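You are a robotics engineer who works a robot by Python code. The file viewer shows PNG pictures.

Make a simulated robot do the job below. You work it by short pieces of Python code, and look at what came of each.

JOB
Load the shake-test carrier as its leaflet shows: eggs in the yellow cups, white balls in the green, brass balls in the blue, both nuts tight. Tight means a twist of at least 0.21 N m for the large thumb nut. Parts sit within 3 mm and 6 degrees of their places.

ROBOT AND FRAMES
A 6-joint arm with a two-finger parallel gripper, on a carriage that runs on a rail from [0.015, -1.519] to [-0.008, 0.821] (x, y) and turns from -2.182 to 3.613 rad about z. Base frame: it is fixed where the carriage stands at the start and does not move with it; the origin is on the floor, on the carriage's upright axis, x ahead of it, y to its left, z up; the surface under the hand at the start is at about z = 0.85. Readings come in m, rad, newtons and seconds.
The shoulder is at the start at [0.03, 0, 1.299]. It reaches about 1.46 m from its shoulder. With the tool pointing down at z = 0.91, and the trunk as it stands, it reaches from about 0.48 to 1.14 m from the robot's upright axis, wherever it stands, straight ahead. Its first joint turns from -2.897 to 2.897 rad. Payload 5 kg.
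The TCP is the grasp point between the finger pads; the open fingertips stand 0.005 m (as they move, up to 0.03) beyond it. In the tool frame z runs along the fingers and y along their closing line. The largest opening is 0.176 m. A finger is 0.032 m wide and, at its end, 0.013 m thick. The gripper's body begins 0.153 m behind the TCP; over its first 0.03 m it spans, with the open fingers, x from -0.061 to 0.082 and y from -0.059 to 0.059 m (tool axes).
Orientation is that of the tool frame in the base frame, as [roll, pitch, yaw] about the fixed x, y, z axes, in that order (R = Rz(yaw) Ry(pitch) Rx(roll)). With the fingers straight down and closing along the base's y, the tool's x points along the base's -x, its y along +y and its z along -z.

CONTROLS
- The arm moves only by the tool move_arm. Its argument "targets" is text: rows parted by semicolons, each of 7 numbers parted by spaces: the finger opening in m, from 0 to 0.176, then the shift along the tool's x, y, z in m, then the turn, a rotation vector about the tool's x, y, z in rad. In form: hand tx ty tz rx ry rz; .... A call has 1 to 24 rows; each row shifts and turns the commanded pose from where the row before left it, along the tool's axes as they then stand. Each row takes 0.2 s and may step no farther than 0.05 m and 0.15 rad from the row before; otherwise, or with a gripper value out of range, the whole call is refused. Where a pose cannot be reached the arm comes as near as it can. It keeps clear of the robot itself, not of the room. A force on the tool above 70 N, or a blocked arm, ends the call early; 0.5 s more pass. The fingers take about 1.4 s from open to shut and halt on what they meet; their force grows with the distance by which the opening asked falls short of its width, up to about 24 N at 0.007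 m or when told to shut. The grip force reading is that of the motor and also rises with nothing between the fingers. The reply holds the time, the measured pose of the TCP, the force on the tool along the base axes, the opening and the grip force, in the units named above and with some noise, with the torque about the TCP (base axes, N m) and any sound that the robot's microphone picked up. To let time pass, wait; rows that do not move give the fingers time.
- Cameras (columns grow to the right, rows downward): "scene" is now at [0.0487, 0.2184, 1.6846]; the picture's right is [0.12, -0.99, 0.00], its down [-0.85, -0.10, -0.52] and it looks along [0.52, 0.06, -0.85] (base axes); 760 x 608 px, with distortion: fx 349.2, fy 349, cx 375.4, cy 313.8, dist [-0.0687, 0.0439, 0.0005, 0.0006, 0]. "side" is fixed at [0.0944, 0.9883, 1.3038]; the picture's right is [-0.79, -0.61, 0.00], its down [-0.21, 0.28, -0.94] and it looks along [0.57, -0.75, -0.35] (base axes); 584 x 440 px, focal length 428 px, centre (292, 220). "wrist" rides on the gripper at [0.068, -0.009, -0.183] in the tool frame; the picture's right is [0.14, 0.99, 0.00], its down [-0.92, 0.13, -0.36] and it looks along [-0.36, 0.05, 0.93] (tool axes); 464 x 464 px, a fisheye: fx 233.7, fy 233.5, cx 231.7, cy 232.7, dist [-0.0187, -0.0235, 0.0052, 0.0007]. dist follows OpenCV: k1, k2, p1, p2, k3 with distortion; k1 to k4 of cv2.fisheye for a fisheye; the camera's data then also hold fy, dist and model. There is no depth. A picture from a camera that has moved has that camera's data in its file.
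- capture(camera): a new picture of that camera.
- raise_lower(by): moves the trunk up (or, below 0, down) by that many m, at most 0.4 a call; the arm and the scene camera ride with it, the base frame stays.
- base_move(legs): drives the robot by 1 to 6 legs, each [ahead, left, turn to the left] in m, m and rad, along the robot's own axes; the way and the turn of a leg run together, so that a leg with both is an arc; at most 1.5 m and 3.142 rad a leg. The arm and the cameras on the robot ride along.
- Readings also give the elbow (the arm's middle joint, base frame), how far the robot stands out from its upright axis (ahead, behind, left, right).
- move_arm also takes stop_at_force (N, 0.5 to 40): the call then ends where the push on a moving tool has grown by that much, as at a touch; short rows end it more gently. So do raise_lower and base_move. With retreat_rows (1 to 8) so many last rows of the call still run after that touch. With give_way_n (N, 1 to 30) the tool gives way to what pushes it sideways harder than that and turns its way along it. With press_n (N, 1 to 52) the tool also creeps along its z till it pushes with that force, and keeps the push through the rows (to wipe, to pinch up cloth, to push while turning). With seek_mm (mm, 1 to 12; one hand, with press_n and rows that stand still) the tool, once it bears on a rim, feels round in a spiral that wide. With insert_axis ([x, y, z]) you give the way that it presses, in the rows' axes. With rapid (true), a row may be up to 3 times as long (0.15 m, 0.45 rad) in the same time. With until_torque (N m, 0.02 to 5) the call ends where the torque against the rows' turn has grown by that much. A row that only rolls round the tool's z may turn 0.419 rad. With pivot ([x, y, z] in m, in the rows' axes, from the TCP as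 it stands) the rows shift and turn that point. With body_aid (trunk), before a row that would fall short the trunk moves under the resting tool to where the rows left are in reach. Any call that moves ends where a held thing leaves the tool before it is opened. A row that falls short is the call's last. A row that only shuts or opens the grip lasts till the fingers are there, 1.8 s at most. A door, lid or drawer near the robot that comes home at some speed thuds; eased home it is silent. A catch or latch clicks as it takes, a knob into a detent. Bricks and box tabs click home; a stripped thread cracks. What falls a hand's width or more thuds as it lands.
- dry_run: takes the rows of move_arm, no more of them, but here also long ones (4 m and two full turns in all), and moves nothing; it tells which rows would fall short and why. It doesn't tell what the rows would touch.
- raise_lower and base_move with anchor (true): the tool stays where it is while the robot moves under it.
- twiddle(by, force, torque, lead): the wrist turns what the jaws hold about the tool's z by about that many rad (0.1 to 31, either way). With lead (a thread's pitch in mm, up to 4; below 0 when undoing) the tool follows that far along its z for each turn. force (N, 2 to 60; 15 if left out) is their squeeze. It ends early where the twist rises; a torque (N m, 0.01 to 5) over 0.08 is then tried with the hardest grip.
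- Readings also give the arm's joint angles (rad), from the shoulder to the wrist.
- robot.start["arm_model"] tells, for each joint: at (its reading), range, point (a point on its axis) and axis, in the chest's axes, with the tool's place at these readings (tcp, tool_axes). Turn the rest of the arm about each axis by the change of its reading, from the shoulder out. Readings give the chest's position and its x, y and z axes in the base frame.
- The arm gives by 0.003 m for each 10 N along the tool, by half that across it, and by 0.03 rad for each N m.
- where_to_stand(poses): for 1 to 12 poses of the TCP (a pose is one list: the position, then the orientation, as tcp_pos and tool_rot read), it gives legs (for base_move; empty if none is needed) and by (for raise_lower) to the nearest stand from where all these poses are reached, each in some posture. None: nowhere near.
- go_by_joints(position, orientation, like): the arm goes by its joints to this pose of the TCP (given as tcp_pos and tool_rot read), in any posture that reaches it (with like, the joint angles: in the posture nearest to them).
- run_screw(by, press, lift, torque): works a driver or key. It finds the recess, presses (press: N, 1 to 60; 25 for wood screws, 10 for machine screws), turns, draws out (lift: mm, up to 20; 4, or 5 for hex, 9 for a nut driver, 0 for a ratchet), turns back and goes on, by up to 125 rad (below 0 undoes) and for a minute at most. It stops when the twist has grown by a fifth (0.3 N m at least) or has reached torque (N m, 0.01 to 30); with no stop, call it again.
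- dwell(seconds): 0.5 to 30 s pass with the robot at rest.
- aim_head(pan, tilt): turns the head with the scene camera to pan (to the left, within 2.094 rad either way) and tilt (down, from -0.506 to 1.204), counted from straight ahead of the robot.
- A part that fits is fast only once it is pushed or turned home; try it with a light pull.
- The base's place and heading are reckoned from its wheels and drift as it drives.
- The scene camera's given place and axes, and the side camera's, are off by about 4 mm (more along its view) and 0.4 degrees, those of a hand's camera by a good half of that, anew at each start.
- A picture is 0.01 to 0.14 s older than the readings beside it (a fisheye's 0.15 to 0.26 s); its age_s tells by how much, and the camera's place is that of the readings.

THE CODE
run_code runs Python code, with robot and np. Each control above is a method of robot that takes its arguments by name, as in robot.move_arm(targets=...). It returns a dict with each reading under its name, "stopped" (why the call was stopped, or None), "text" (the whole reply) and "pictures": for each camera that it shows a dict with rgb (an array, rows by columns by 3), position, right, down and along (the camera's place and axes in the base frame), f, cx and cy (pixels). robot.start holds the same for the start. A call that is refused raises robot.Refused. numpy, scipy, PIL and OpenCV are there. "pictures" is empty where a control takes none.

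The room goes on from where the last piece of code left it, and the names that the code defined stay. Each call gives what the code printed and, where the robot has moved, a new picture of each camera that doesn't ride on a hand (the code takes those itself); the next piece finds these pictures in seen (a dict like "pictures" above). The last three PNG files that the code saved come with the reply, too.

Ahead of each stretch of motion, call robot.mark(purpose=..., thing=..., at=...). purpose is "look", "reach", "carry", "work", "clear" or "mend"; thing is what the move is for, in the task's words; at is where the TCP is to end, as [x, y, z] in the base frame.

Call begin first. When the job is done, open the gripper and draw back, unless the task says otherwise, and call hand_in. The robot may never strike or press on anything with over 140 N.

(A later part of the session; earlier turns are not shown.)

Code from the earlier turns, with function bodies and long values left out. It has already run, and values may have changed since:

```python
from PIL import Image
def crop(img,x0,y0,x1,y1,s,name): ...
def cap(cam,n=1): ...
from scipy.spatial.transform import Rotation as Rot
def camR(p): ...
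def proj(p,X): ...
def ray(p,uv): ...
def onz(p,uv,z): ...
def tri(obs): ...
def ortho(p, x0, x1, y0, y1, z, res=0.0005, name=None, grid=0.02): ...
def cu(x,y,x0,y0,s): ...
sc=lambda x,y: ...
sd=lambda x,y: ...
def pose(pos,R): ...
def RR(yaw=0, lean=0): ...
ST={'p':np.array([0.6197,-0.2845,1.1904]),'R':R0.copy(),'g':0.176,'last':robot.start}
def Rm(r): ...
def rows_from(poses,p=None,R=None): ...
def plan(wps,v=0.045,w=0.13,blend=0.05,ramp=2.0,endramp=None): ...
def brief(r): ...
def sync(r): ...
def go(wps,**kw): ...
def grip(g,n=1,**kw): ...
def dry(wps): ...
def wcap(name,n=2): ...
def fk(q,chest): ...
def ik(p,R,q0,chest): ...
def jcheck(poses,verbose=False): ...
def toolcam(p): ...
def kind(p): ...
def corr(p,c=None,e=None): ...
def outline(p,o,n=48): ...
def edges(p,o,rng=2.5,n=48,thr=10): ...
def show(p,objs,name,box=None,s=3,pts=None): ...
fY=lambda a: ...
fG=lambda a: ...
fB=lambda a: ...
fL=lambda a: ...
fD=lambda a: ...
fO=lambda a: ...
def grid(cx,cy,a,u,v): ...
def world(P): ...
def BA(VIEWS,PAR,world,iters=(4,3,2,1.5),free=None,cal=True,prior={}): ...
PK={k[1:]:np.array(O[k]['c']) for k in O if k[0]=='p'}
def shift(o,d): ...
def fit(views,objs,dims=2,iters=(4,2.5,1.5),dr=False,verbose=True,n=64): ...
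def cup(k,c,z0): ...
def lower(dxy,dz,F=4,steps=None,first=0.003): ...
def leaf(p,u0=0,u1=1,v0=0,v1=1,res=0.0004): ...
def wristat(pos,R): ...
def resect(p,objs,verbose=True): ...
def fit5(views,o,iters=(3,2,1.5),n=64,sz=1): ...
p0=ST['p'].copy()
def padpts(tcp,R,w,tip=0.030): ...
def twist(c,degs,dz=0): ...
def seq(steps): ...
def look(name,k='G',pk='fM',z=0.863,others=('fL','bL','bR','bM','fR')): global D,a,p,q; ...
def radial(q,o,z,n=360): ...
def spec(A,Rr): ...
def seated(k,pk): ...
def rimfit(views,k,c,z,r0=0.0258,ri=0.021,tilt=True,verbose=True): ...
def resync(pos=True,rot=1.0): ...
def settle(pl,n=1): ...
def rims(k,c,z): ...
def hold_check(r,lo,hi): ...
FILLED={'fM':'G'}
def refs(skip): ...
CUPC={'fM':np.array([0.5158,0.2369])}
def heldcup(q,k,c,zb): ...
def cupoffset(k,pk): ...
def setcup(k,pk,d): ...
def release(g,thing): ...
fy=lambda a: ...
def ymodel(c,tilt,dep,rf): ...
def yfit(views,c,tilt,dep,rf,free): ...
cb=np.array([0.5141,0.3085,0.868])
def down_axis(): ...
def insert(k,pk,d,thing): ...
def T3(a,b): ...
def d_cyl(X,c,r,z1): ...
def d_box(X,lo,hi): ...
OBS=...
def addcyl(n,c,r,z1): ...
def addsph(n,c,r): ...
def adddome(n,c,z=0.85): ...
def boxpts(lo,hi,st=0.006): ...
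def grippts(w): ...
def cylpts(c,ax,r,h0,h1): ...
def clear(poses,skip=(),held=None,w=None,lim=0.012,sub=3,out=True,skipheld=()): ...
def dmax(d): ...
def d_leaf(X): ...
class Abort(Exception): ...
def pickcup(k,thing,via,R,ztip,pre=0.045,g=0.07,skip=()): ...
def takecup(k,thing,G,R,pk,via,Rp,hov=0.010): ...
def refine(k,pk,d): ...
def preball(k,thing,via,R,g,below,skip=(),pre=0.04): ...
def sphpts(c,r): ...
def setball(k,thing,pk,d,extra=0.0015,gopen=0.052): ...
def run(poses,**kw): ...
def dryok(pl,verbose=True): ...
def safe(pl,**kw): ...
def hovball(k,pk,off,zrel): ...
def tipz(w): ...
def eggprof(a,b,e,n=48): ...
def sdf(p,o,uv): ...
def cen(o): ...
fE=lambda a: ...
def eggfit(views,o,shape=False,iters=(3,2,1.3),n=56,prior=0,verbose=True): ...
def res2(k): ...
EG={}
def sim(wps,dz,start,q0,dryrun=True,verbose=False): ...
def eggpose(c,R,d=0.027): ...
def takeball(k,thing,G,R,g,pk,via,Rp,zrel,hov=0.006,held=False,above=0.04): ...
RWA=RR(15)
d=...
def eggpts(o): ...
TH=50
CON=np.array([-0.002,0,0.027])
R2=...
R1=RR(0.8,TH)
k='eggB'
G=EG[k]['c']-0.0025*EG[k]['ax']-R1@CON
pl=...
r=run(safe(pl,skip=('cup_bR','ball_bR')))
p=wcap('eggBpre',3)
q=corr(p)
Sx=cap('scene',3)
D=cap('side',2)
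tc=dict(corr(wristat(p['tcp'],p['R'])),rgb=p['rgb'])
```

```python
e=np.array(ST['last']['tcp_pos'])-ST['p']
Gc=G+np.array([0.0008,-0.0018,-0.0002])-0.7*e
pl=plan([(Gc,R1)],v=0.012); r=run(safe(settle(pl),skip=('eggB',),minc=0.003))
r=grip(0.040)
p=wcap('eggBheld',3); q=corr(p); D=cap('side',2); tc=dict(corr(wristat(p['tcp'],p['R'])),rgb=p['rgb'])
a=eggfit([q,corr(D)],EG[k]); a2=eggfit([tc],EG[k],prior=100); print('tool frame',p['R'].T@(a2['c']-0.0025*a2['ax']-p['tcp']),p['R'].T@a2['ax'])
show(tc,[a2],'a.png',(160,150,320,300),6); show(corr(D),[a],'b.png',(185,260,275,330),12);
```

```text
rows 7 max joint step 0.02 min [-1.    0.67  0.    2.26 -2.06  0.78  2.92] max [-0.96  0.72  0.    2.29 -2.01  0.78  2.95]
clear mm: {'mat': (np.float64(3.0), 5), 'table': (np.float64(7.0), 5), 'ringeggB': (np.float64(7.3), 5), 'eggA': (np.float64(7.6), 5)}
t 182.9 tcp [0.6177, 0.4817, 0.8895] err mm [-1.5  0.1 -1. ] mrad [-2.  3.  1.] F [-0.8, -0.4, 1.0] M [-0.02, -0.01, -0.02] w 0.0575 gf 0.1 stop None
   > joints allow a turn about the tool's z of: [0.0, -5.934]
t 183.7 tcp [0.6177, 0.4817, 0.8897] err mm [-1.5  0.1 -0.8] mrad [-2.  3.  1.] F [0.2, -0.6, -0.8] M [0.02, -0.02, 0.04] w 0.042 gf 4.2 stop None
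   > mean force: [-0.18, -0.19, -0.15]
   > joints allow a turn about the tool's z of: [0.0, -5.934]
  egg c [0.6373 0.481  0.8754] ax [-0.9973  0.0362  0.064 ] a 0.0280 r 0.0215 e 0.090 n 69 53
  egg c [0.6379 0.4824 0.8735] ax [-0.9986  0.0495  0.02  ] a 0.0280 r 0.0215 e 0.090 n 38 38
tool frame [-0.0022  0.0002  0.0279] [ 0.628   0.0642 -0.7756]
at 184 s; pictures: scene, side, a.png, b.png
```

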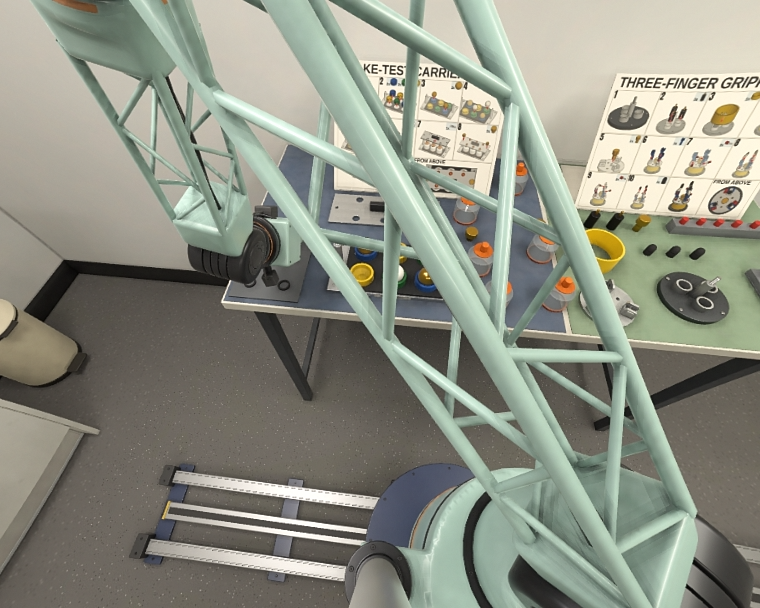

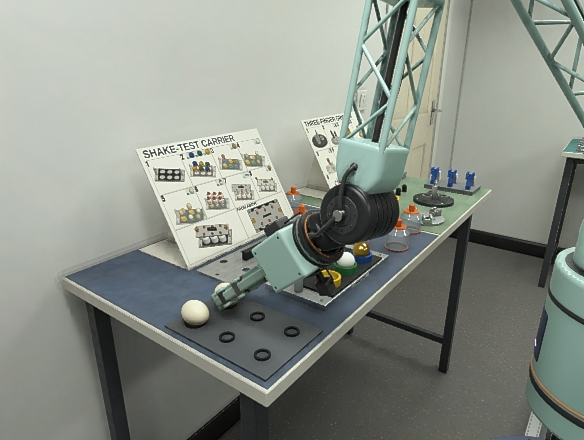

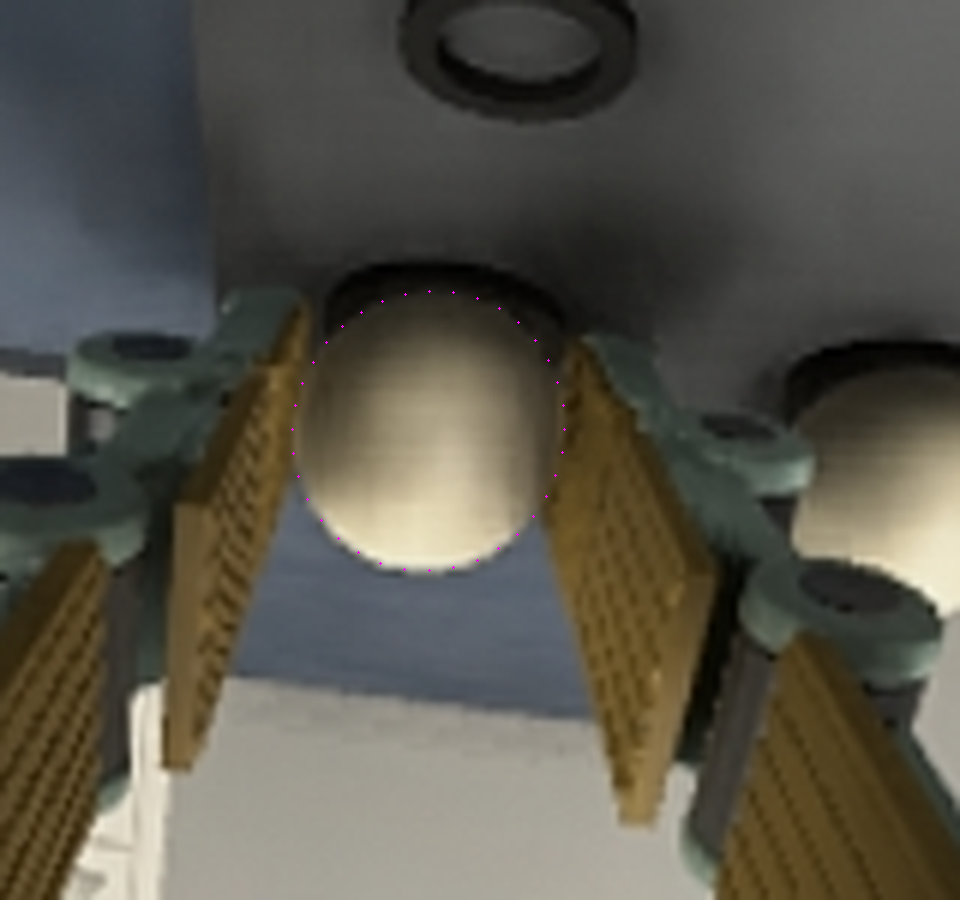

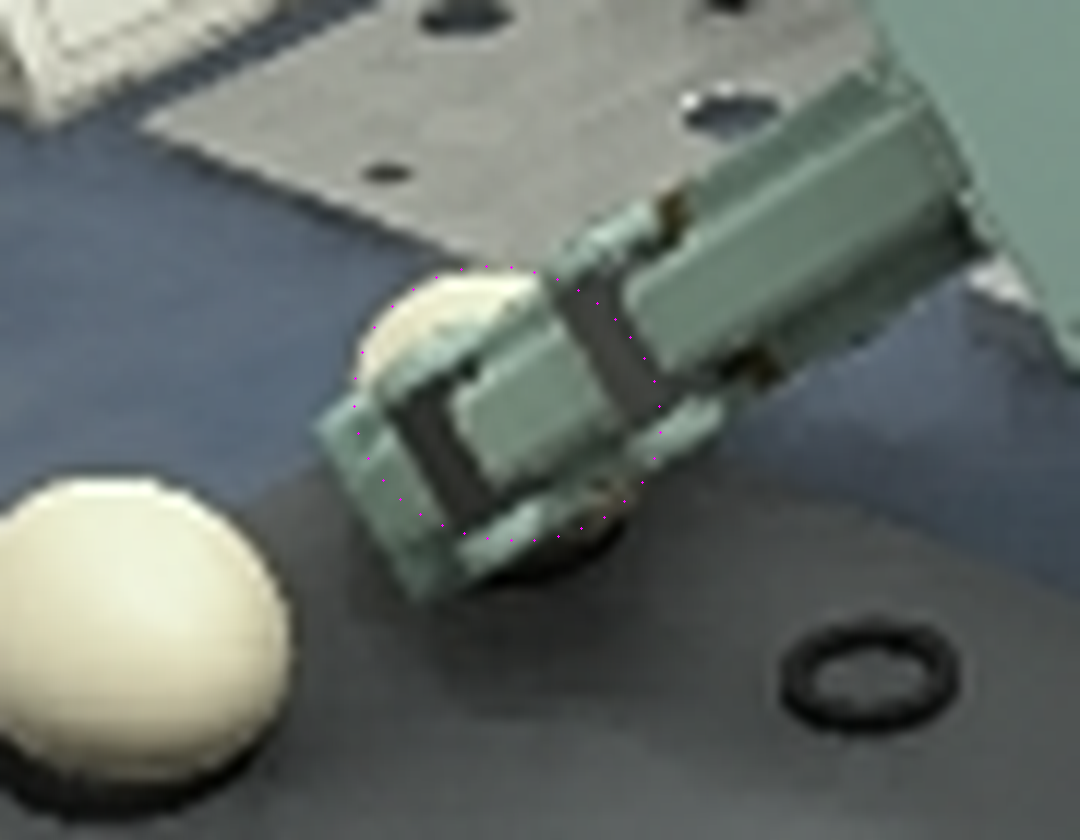

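```python
import inspect
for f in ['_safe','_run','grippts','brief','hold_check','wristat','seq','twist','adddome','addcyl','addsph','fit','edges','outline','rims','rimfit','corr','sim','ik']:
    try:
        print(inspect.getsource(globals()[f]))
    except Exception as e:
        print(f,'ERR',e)
ps=cap('scene',2); pd=cap('side',2); pw=cap('wrist',2)
crop(ps['rgb'],180,100,560,400,3,'a.png'); crop(pd['rgb'],0,0,584,440,2,'b.png'); crop(pw['rgb'],0,0,464,464,2,'c.png')
print(ST['last']['joint angles'])
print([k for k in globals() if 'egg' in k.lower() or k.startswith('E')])
```

```text
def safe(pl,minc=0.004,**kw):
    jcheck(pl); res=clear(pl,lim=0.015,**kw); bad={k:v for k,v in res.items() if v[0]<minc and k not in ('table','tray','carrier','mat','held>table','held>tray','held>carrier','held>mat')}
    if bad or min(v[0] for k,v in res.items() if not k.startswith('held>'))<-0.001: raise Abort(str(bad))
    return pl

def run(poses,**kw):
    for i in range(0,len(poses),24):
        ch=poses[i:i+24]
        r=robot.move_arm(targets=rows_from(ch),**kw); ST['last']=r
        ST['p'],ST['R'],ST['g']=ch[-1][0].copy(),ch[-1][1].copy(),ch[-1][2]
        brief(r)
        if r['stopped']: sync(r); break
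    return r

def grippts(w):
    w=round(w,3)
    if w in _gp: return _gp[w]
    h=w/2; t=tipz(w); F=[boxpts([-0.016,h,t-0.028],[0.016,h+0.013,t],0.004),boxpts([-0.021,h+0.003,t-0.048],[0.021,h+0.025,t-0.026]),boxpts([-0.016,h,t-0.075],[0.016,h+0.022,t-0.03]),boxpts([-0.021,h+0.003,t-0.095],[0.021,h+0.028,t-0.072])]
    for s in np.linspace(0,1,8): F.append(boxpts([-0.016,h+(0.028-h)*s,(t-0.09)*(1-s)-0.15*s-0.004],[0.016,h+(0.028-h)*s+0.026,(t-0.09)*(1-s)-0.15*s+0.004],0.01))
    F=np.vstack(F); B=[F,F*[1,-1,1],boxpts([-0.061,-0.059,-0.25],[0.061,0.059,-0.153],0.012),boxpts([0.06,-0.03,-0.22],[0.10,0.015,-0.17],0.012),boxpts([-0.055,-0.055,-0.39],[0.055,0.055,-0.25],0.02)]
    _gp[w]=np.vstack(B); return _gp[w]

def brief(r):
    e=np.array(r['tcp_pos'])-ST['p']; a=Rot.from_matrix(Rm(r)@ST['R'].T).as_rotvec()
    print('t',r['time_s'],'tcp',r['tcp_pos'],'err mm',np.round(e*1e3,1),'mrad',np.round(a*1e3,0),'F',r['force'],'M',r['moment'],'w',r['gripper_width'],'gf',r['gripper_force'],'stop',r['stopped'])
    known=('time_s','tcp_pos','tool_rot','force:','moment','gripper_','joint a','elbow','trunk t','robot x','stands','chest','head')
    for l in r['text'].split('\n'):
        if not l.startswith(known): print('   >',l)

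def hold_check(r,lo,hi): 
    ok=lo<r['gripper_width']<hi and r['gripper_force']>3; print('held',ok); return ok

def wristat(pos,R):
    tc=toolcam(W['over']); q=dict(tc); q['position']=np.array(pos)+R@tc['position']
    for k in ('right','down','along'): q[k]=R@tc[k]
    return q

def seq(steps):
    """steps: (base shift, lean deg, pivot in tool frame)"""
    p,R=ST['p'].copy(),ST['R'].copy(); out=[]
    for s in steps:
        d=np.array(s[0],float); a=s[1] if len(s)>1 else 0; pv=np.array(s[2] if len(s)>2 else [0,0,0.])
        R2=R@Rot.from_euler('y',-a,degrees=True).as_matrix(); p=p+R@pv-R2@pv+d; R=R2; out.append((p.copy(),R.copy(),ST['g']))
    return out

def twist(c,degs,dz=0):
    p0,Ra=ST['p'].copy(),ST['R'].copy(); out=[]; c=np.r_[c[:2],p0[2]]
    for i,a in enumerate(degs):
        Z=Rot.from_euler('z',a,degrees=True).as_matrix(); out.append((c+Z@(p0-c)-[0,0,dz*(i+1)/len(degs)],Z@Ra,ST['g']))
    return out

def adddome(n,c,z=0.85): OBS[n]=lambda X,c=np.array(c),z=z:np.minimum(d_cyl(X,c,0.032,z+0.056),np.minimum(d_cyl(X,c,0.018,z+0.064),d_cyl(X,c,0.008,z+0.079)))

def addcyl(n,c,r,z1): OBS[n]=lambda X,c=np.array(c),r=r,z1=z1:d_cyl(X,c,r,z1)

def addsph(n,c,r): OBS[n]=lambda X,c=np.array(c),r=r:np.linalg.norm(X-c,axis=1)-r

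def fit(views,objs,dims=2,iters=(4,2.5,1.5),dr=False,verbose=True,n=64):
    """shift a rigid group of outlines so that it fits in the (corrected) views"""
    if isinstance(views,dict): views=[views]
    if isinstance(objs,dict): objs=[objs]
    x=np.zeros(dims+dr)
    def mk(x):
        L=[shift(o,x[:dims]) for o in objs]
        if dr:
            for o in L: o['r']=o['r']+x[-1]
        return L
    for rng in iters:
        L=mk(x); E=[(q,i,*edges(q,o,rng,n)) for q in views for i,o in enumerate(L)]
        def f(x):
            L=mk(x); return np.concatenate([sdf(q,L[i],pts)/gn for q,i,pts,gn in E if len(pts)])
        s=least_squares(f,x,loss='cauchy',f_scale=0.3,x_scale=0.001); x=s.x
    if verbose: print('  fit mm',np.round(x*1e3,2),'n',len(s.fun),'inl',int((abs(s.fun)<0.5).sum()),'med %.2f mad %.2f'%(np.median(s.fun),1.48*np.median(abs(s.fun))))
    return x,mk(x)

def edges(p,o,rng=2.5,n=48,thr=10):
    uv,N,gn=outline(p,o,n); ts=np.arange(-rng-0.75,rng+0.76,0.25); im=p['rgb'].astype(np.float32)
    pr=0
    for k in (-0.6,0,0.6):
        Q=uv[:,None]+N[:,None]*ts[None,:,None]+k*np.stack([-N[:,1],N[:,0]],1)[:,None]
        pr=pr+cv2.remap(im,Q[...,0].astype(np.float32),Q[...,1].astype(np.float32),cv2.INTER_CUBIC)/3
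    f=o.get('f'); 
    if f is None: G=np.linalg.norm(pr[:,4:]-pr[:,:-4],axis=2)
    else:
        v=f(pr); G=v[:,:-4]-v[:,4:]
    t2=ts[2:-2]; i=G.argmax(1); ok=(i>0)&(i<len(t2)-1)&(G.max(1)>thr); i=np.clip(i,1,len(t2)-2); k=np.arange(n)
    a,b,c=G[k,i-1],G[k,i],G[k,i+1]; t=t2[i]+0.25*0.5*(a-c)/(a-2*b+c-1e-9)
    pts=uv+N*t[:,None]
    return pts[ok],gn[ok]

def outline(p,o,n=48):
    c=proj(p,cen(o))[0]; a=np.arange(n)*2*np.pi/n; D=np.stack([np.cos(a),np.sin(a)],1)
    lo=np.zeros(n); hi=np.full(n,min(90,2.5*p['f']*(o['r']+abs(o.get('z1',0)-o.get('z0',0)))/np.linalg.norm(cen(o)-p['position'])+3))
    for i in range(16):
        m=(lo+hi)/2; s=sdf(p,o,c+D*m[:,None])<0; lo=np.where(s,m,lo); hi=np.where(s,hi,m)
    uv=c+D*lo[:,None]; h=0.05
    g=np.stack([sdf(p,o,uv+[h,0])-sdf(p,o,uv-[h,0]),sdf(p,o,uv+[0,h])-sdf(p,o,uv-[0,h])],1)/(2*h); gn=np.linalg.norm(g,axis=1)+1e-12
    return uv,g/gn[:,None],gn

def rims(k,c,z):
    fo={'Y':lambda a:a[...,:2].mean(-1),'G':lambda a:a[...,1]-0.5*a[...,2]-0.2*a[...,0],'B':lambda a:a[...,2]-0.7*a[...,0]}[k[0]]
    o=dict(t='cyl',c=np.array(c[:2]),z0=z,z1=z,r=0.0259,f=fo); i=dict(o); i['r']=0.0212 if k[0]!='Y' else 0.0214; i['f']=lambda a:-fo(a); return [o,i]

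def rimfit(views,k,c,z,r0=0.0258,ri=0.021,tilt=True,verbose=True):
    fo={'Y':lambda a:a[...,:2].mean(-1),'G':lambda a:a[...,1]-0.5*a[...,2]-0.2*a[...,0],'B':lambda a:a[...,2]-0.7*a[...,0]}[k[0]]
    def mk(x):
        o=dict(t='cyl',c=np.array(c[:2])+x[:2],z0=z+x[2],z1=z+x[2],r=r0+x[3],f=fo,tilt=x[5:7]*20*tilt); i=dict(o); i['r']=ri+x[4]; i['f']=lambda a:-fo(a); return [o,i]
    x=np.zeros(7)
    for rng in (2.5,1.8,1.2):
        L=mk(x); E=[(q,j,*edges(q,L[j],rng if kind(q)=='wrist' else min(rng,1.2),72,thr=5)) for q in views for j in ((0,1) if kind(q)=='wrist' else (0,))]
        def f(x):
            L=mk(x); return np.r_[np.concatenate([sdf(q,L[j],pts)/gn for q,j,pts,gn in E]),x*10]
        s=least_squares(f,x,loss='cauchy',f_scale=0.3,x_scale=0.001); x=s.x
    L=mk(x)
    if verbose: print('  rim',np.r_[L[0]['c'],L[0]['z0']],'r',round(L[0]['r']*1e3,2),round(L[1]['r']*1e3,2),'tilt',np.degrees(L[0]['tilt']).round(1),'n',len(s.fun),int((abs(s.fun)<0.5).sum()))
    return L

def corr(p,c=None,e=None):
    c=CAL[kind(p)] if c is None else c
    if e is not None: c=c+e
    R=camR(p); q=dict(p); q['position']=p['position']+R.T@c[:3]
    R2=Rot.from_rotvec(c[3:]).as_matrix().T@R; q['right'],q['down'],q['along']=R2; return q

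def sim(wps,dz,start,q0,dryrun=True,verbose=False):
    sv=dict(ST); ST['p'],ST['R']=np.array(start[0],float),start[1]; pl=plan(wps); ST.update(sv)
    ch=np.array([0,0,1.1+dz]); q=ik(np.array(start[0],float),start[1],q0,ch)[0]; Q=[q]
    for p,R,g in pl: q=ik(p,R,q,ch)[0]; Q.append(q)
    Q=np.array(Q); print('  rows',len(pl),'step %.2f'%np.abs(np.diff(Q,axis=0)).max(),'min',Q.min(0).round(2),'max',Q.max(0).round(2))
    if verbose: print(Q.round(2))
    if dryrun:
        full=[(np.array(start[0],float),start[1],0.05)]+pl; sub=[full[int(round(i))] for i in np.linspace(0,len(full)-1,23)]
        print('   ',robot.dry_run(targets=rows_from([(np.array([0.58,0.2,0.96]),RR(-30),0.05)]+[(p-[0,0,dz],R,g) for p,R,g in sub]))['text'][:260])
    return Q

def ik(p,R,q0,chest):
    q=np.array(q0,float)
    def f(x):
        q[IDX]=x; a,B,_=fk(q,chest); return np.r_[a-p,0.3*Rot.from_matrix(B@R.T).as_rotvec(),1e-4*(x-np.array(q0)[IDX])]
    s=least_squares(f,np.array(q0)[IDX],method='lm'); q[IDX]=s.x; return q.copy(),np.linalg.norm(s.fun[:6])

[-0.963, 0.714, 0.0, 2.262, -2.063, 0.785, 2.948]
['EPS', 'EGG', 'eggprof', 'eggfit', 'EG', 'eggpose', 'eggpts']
at 184 s; pictures: a.png, b.png, c.png
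```

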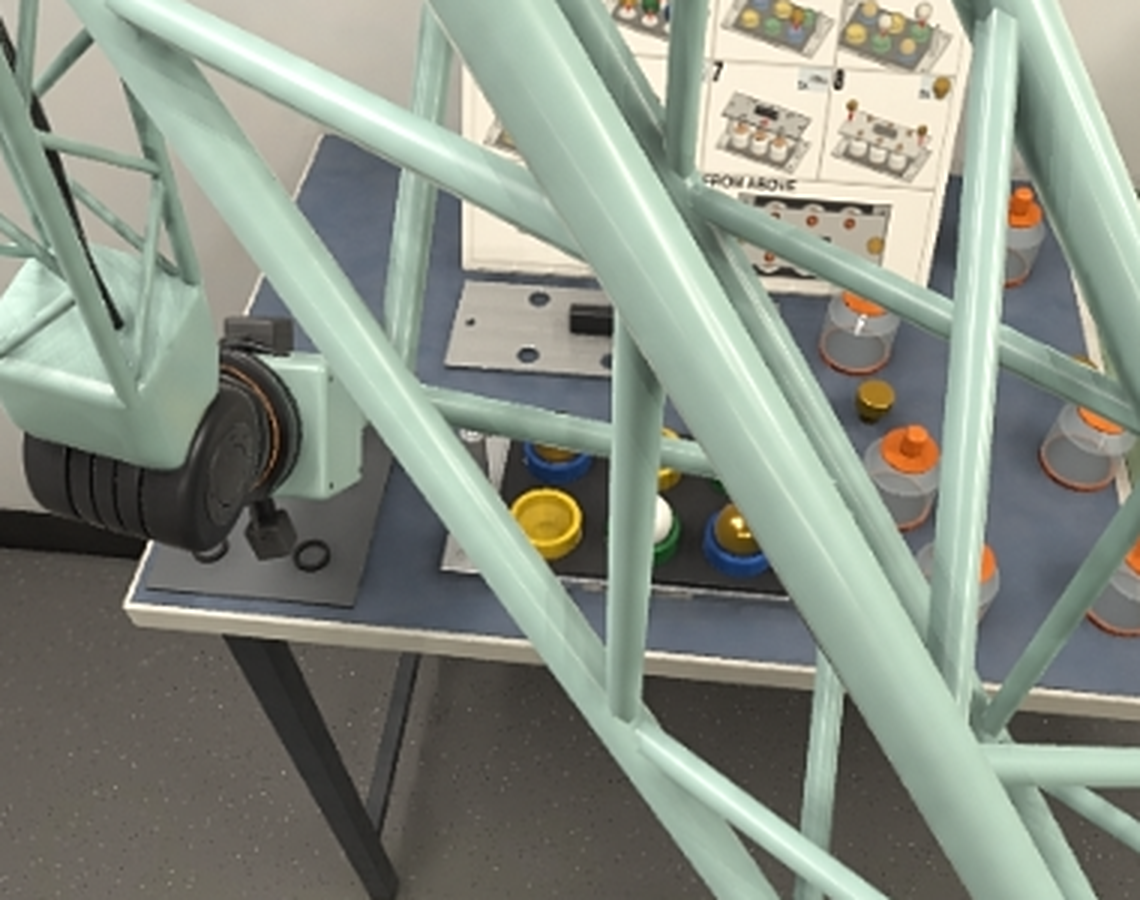

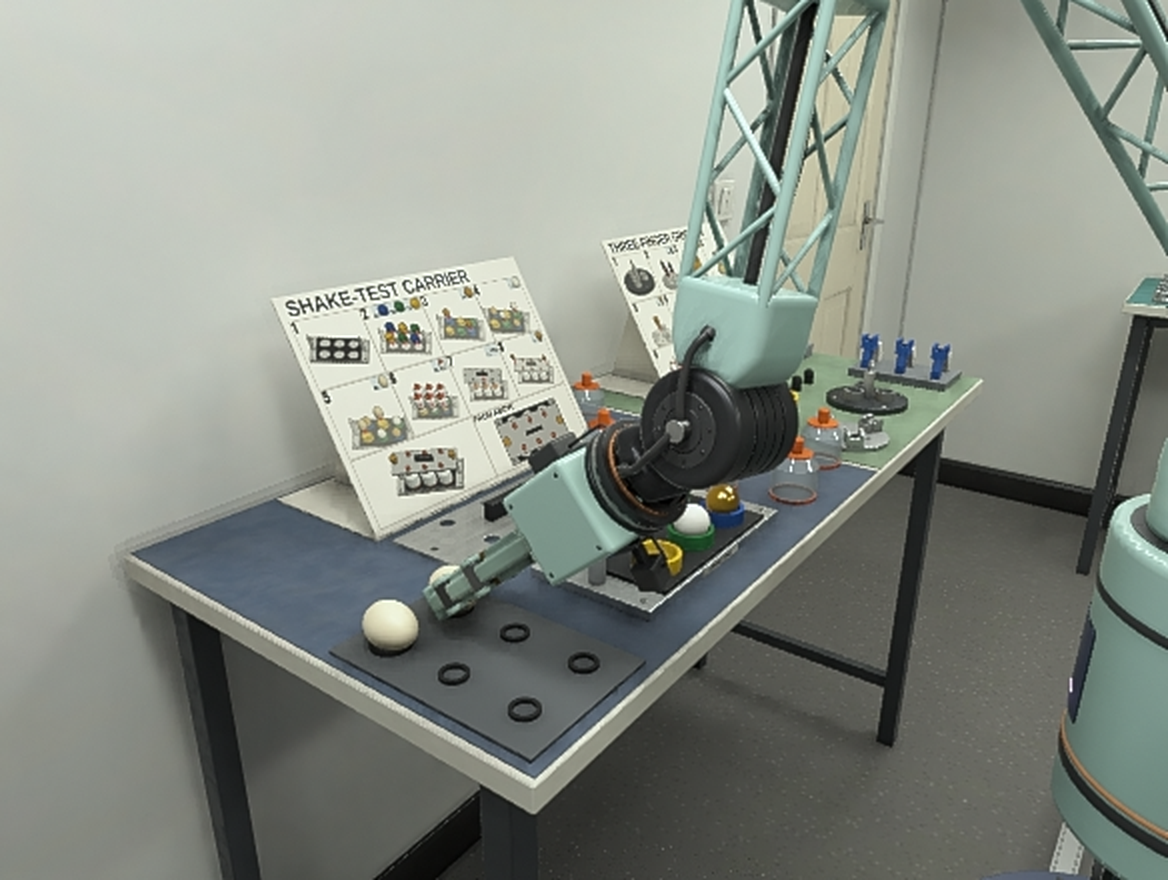

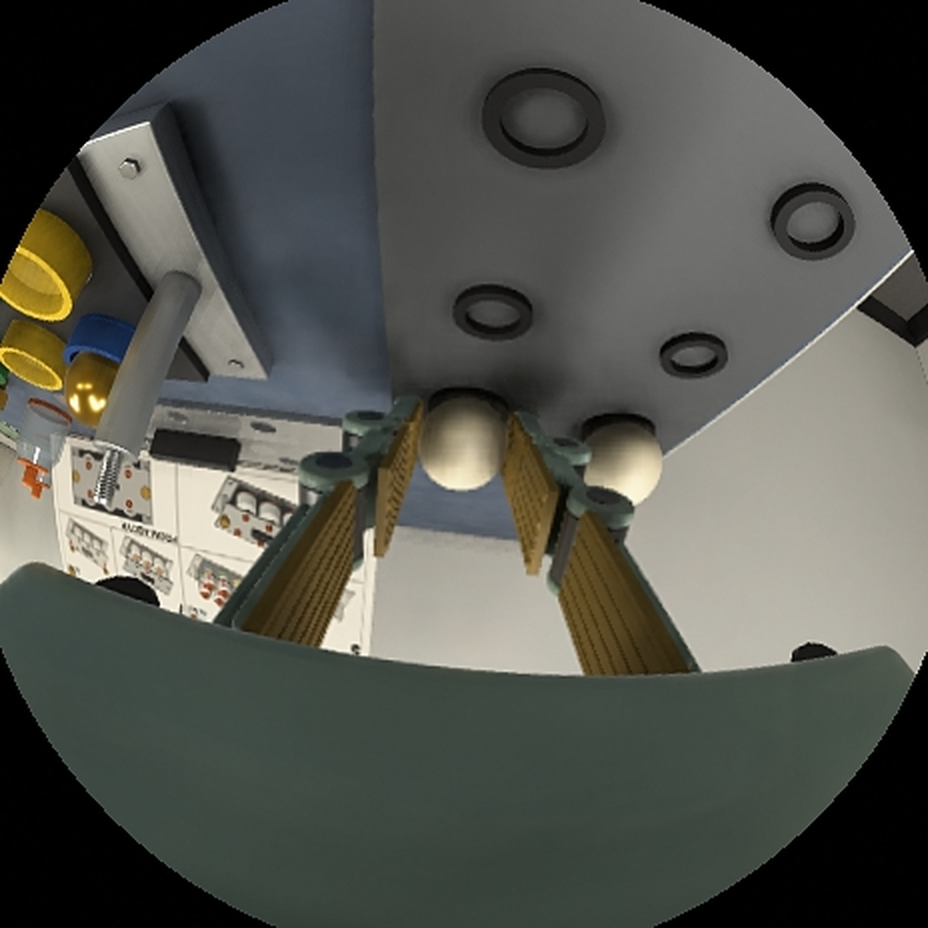

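```python
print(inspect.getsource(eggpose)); print(EG, CUPC, FILLED)
OBS.pop('eggB',None)
axT=np.array([0.628,0.03,-0.776]); axT/=np.linalg.norm(axT)
WT=np.array([-0.002,0,0.0275])
eT=dict(EG); eT.update(t='egg',c=WT+axT*0.0025,ax=axT)
HP=eggpts(eT)
R2=RR(0,-39); print('axis at place',R2@axT)
cb=np.array(CUPC['bM'][:2]); hov=np.r_[cb,0.914]-R2@WT; print(hov)
p0=ST['p']
wps=[(p0+[0.005,0,0.06],RR(0.8,47)),((0.665,0.45,0.99),RR(0,10)),((0.63,0.32,1.0),RR(0,-27)),(hov+[0,0.0,0.035],R2),(hov,R2)]
pl=settle(plan(wps,w=0.095))
try:
    safe(pl,held=HP,w=0.043,skip=('ringeggB',)); print('ok',len(pl))
except Abort as e: print('abort',e)
```

```text
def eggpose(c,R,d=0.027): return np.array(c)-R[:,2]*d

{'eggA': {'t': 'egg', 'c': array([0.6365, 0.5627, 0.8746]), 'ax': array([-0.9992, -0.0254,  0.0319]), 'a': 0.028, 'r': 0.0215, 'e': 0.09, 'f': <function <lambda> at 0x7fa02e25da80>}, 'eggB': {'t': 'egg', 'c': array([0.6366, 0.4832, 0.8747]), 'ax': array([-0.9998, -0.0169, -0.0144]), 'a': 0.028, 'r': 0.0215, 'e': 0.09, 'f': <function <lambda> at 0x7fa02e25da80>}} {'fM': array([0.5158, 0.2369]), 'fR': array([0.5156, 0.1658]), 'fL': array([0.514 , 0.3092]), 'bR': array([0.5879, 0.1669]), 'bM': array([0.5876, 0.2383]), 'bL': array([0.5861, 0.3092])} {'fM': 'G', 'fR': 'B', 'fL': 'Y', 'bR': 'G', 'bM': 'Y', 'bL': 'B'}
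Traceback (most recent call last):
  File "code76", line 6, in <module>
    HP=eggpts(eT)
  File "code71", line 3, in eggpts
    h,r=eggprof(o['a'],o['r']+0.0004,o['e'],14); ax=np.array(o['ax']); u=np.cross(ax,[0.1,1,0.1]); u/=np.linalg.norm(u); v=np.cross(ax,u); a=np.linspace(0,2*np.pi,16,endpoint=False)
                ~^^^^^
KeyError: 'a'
at 184 s; pictures: none, as the robot has not moved
```

```python
eT=dict(EG['eggB']); eT.update(c=WT+axT*0.0025,ax=axT)
HP=eggpts(eT)
R2=RR(0,-39); print('axis at place',R2@axT)
cb=np.array(CUPC['bM'][:2]); hov=np.r_[cb,0.914]-R2@WT; print(hov)
p0=ST['p']
wps=[(p0+[0.005,0,0.06],RR(0.8,47)),((0.665,0.45,0.99),RR(0,10)),((0.63,0.32,1.0),RR(0,-27)),(hov+[0,0.0,0.035],R2),(hov,R2)]
pl=settle(plan(wps,w=0.095))
try:
    safe(pl,held=HP,w=0.043,skip=('ringeggB',)); print('ok',len(pl))
except Abort as e: print('abort',e)
```

```text
axis at place [0.0003 0.03   0.9995]
[0.6034 0.2383 0.9366]
rows 21 max joint step 0.39 min [-0.95  0.52  0.    1.65 -2.03  0.39  0.19] max [-0.3   0.78  0.    2.25  0.19  1.38  2.89]
clear mm: {'held>mat': (np.float64(4.4), 0), 'held>cup_bM': (np.float64(7.5), 19), 'held>table': (np.float64(8.4), 0), 'mat': (np.float64(9.1), 0), 'table': (np.float64(13.1), 0)}
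ok 21
at 184 s; pictures: scene, side
```

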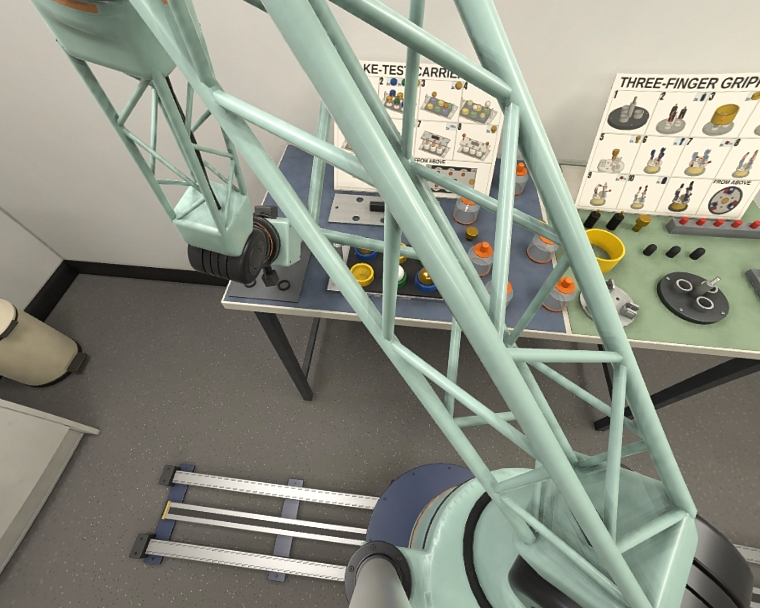

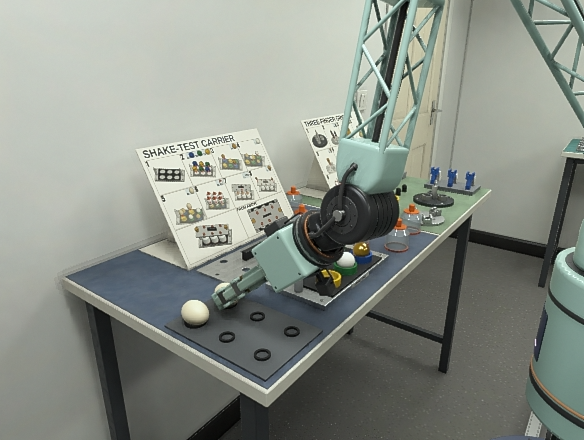

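```python
pl=settle(plan(wps,w=0.085)); print(len(pl))
if len(pl)>24: pl=settle(plan(wps,w=0.09))
safe(pl,held=HP,w=0.043,skip=('ringeggB',))
robot.mark(purpose='carry',thing='egg',at=list(np.r_[cb,0.8945]-R2@WT))
r=run(pl); print(r['joint angles'])
pw=wcap('eB_h',2); ps=cap('scene',2); pd=cap('side',2)
crop(pw['rgb'],0,0,464,464,2,'a.png')
u=proj(corr(ps),np.r_[cb,0.9])[0].astype(int); crop(ps['rgb'],u[0]-60,u[1]-60,u[0]+60,u[1]+50,7,'b.png')
u=proj(corr(pd),np.r_[cb,0.9])[0].astype(int); crop(pd['rgb'],u[0]-70,u[1]-60,u[0]+70,u[1]+50,7,'c.png')
```

```text
23
rows 23 max joint step 0.34 min [-0.95  0.52  0.    1.65 -2.03  0.39  0.19] max [-0.3   0.78  0.    2.25  0.19  1.39  2.89]
clear mm: {'held>mat': (np.float64(4.4), 0), 'held>cup_bM': (np.float64(7.5), 21), 'held>table': (np.float64(8.4), 0), 'mat': (np.float64(9.0), 0), 'table': (np.float64(13.0), 0)}
t 188.8 tcp [0.6031, 0.2384, 0.9345] err mm [-0.3  0.1 -2.1] mrad [ 0. -2.  1.] F [-0.2, -0.7, -0.9] M [-0.02, 0.01, -0.02] w 0.042 gf 3.9 stop None
   > joints allow a turn about the tool's z of: [2.793, -3.142]
[-0.297, 0.773, 0.0, 1.688, 0.188, 1.34, 0.188]
at 189 s; pictures: scene, side, a.png, b.png, c.png
```

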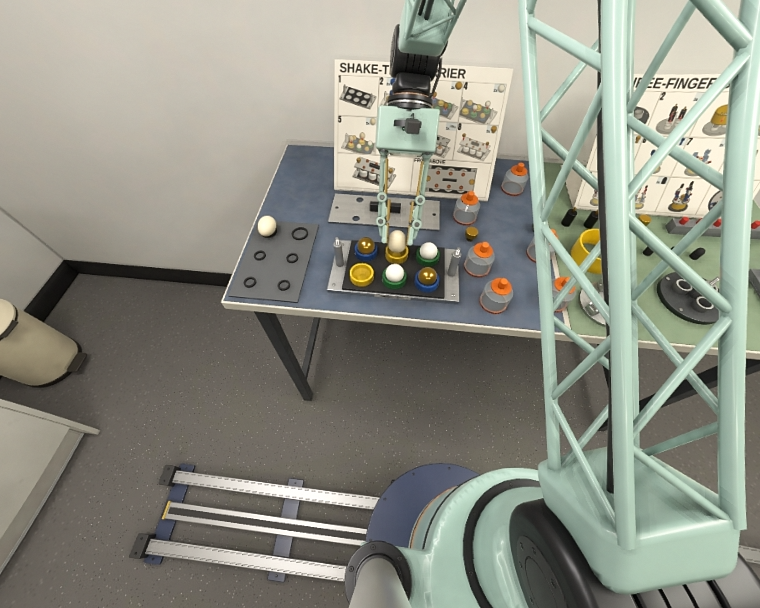

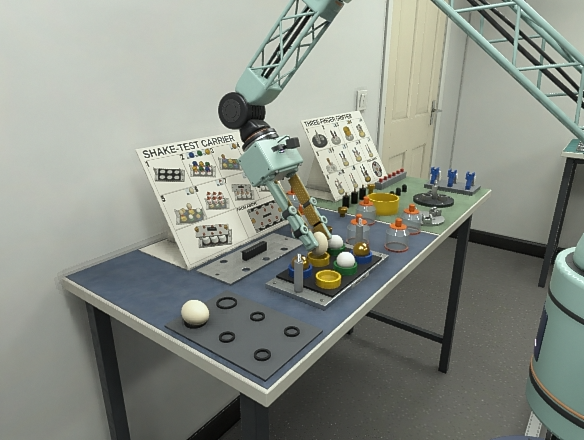

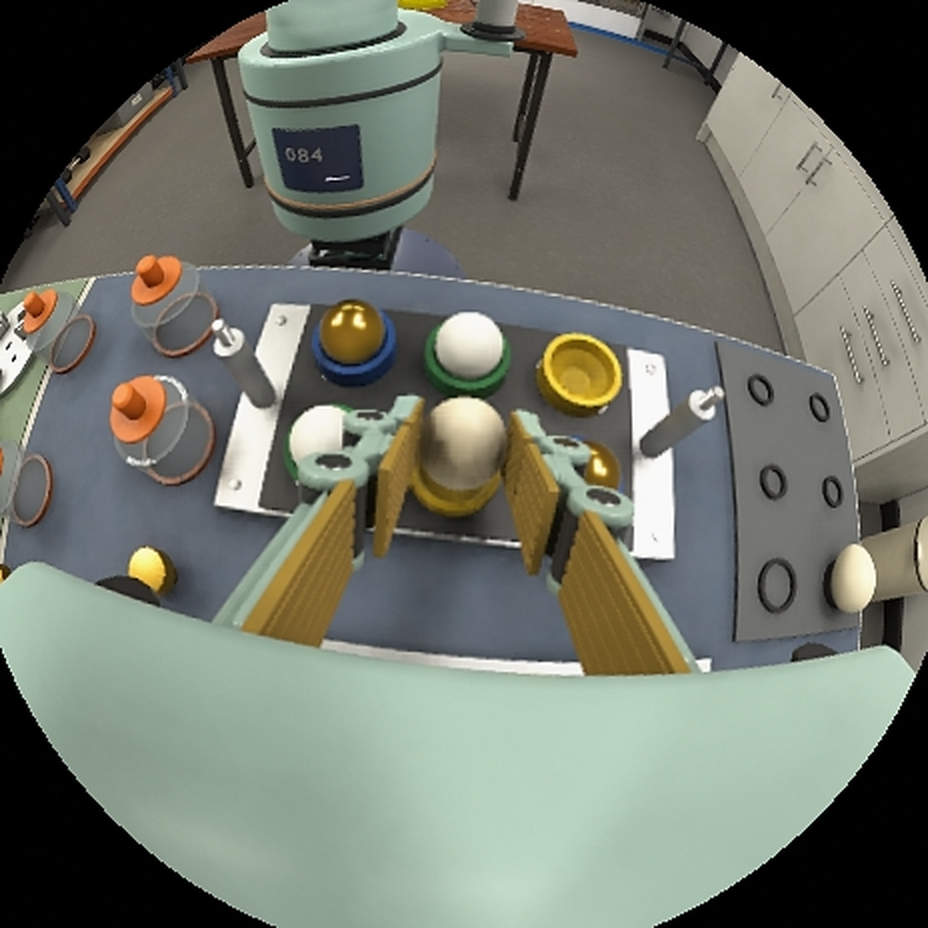

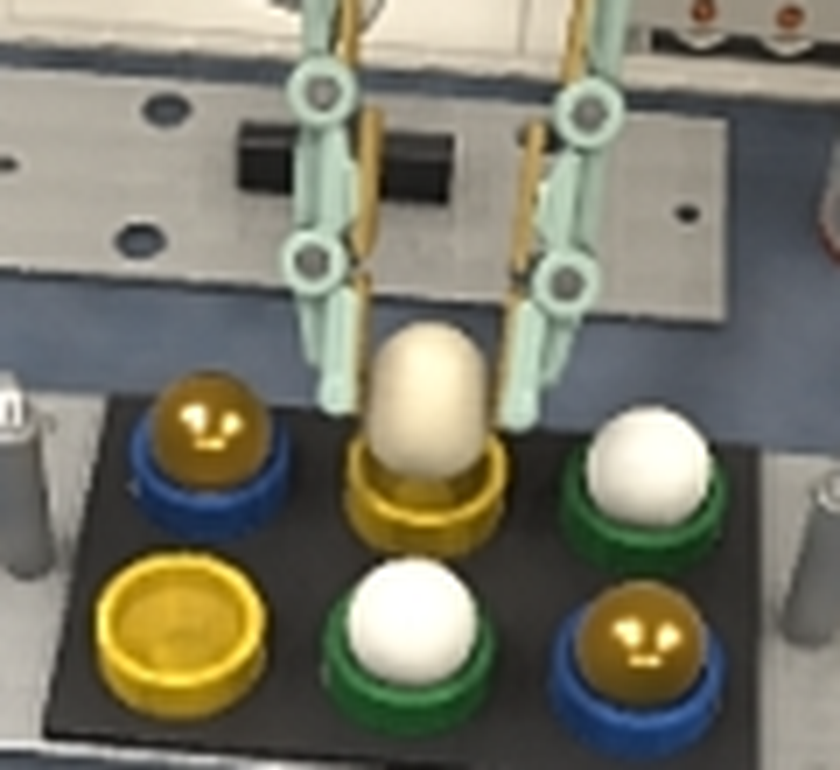

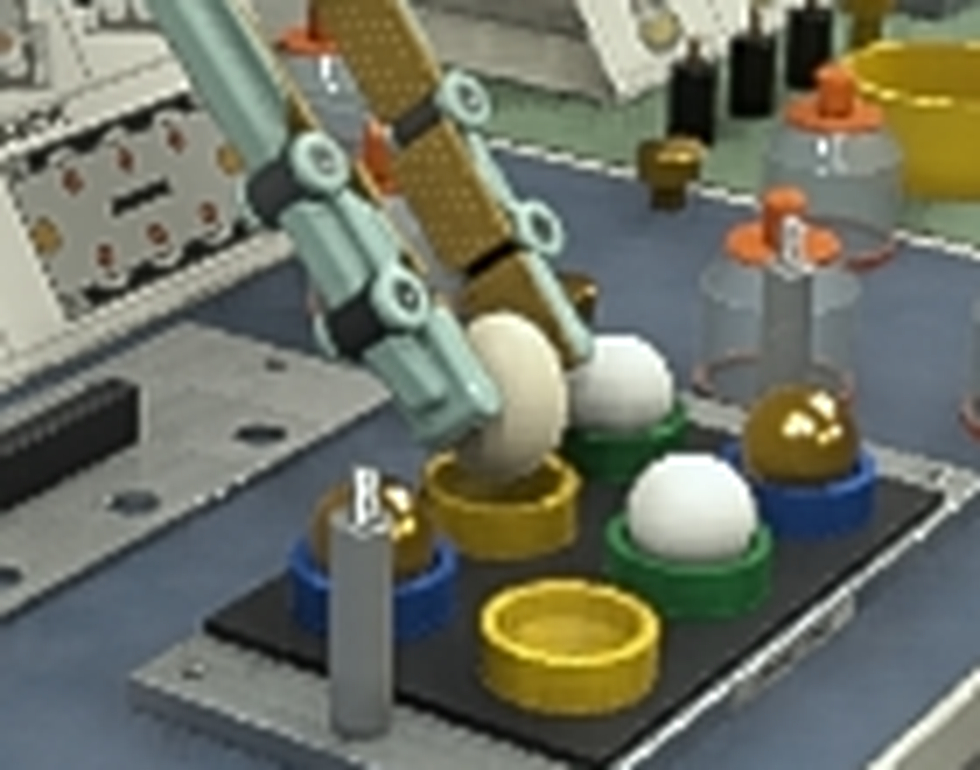

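```python
qw=resect(pw,refs('bM'))
qs=corr(ps); xs,_=fit(qs,refs('bM'),dims=2); qs['position']=qs['position']-np.r_[xs,0]
qd=corr(pd); xd,_=fit(qd,refs('bM'),dims=2); qd['position']=qd['position']-np.r_[xd,0]
Rn=Rm(ST['last']); pn=np.array(ST['last']['tcp_pos'])
e0=dict(eT); e0['c']=pn+Rn@eT['c']; e0['ax']=Rn@axT; print(e0['c'],e0['ax'])
e1=eggfit([qw,qs,qd],e0); e2=eggfit([qw,qs,qd],e1,shape=True); e3=eggfit([qw,qs],e1); e4=eggfit([qs,qd],e1)
def boxat(q,c,h): 
    u=proj(q,np.array(c))[0].astype(int); H,Wd=q['rgb'].shape[:2]; return (max(0,u[0]-h),max(0,u[1]-h),min(Wd,u[0]+h),min(H,u[1]+h))
def tri3(views,objs,c,name='a.png',hs=(45,22,24),S=420):
    ims=[]
    for q,h in zip(views,hs):
        im=show(q,objs,None,boxat(q,c,h),S/(2*h)); pad=np.zeros((S,S,3),np.uint8); pad[:min(S,im.shape[0]),:min(S,im.shape[1])]=im[:S,:S]; ims.append(pad)
    Image.fromarray(np.hstack(ims)).save(name)
tri3([qw,qs,qd],[e1]+rims('Y',cb,0.8811),e1['c'],S=500)
```

```text
fit mm [-0.79 -1.34  1.77] n 369 inl 302 med -0.01 mad 0.30
  fit mm [ 0.14 -0.11] n 470 inl 386 med 0.15 mad 0.39
  fit mm [ 0.56 -0.41] n 341 inl 266 med 0.06 mad 0.33
[0.5874 0.2385 0.9143] [-0.0014  0.0296  0.9996]
  egg c [0.5865 0.2389 0.9117] ax [-0.0388  0.0414  0.9984] a 0.0280 r 0.0215 e 0.090 n 121 99
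  egg c [0.5866 0.239  0.9111] ax [-0.043   0.0337  0.9985] a 0.0286 r 0.0215 e 0.068 n 126 108
  egg c [0.5866 0.2389 0.912 ] ax [-0.0455  0.0448  0.998 ] a 0.0280 r 0.0215 e 0.090 n 85 71
  egg c [0.5869 0.2385 0.9113] ax [-0.0068  0.0282  0.9996] a 0.0280 r 0.0215 e 0.090 n 84 63
at 189 s; pictures: a.png
```

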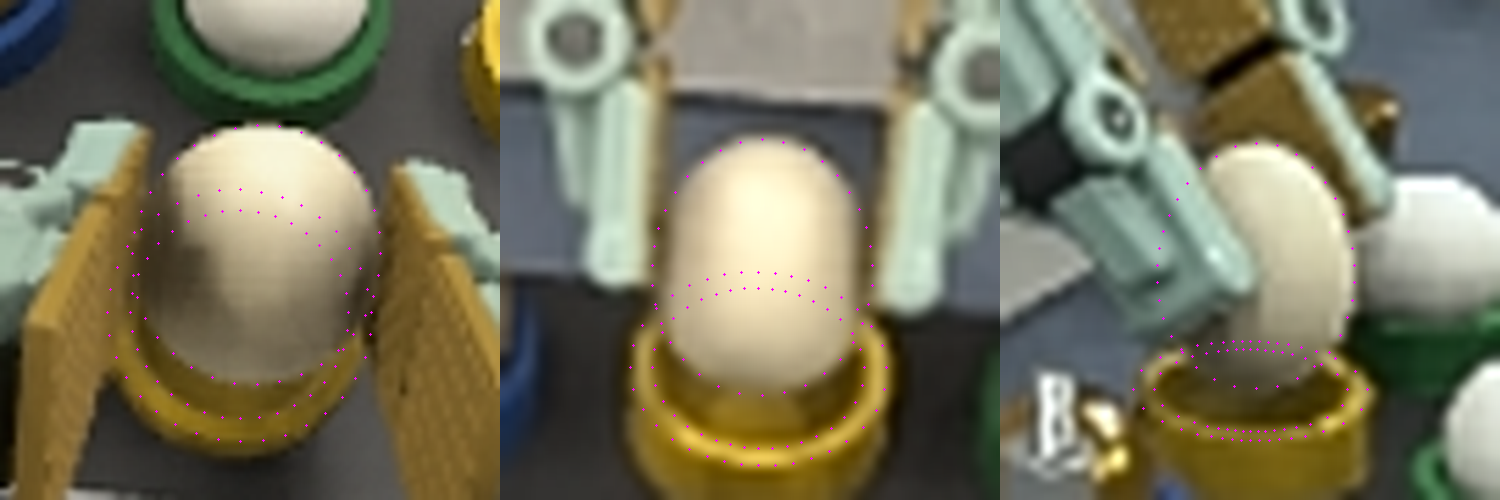

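```python
def lower2(dxy,dz,rv,piv,F=3,first=0.003):
    p0,Ra=ST['p'].copy(),ST['R'].copy(); d=np.r_[dxy,0]; z=min(first,dz*0.3); zs=[z]
    while dz-z>1e-5:
        rem=dz-z; z+=min(rem,np.clip(rem*0.35,0.0012,0.0048)); zs.append(z)
    out=[]
    for i,z in enumerate(zs):
        s=min(1,(i+1)/2); Rb=Rot.from_rotvec(np.array(rv)*s).as_matrix()@Ra
        out.append((p0+Ra@piv-Rb@piv+d*s-[0,0,z],Rb,ST['g']))
    r=run(out,stop_at_force=F); ST['R']=out[-1][1] if r['stopped'] else ST['R']; return r
r=lower2([0.0008,-0.0004],0.0145,[0.02,0.025,0],WT)
pw=wcap('eB_l',2); ps=cap('scene',2); pd=cap('side',2)
def views3(skip):
    qw=resect(pw,refs(skip))
    qs=corr(ps); xs,_=fit(qs,refs(skip),dims=2,verbose=False); qs['position']=qs['position']-np.r_[xs,0]
    qd=corr(pd); xd,_=fit(qd,refs(skip),dims=2,verbose=False); qd['position']=qd['position']-np.r_[xd,0]
    return [qw,qs,qd]
V=views3('bM'); e0=dict(e1); e0['c']=np.r_[cb,0.8972]; e0['ax']=np.array([0,0,1.])
e1=eggfit(V,e0); tri3(V,[e1],e1['c'],S=500)
```

```text
t 190.7 tcp [0.6038, 0.2377, 0.9213] err mm [-1.   0.2 -0.4] mrad [ 3. -0.  2.] F [0.3, -0.3, -1.0] M [0.0, 0.02, 0.0] w 0.042 gf 3.7 stop None
   > joints allow a turn about the tool's z of: [2.793, -3.142]
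  fit mm [-1.05 -1.17  0.95] n 387 inl 316 med 0.05 mad 0.26
  egg c [0.5882 0.2394 0.898 ] ax [-0.039  -0.003   0.9992] a 0.0280 r 0.0215 e 0.090 n 124 103
at 191 s; pictures: scene, side, a.png
```

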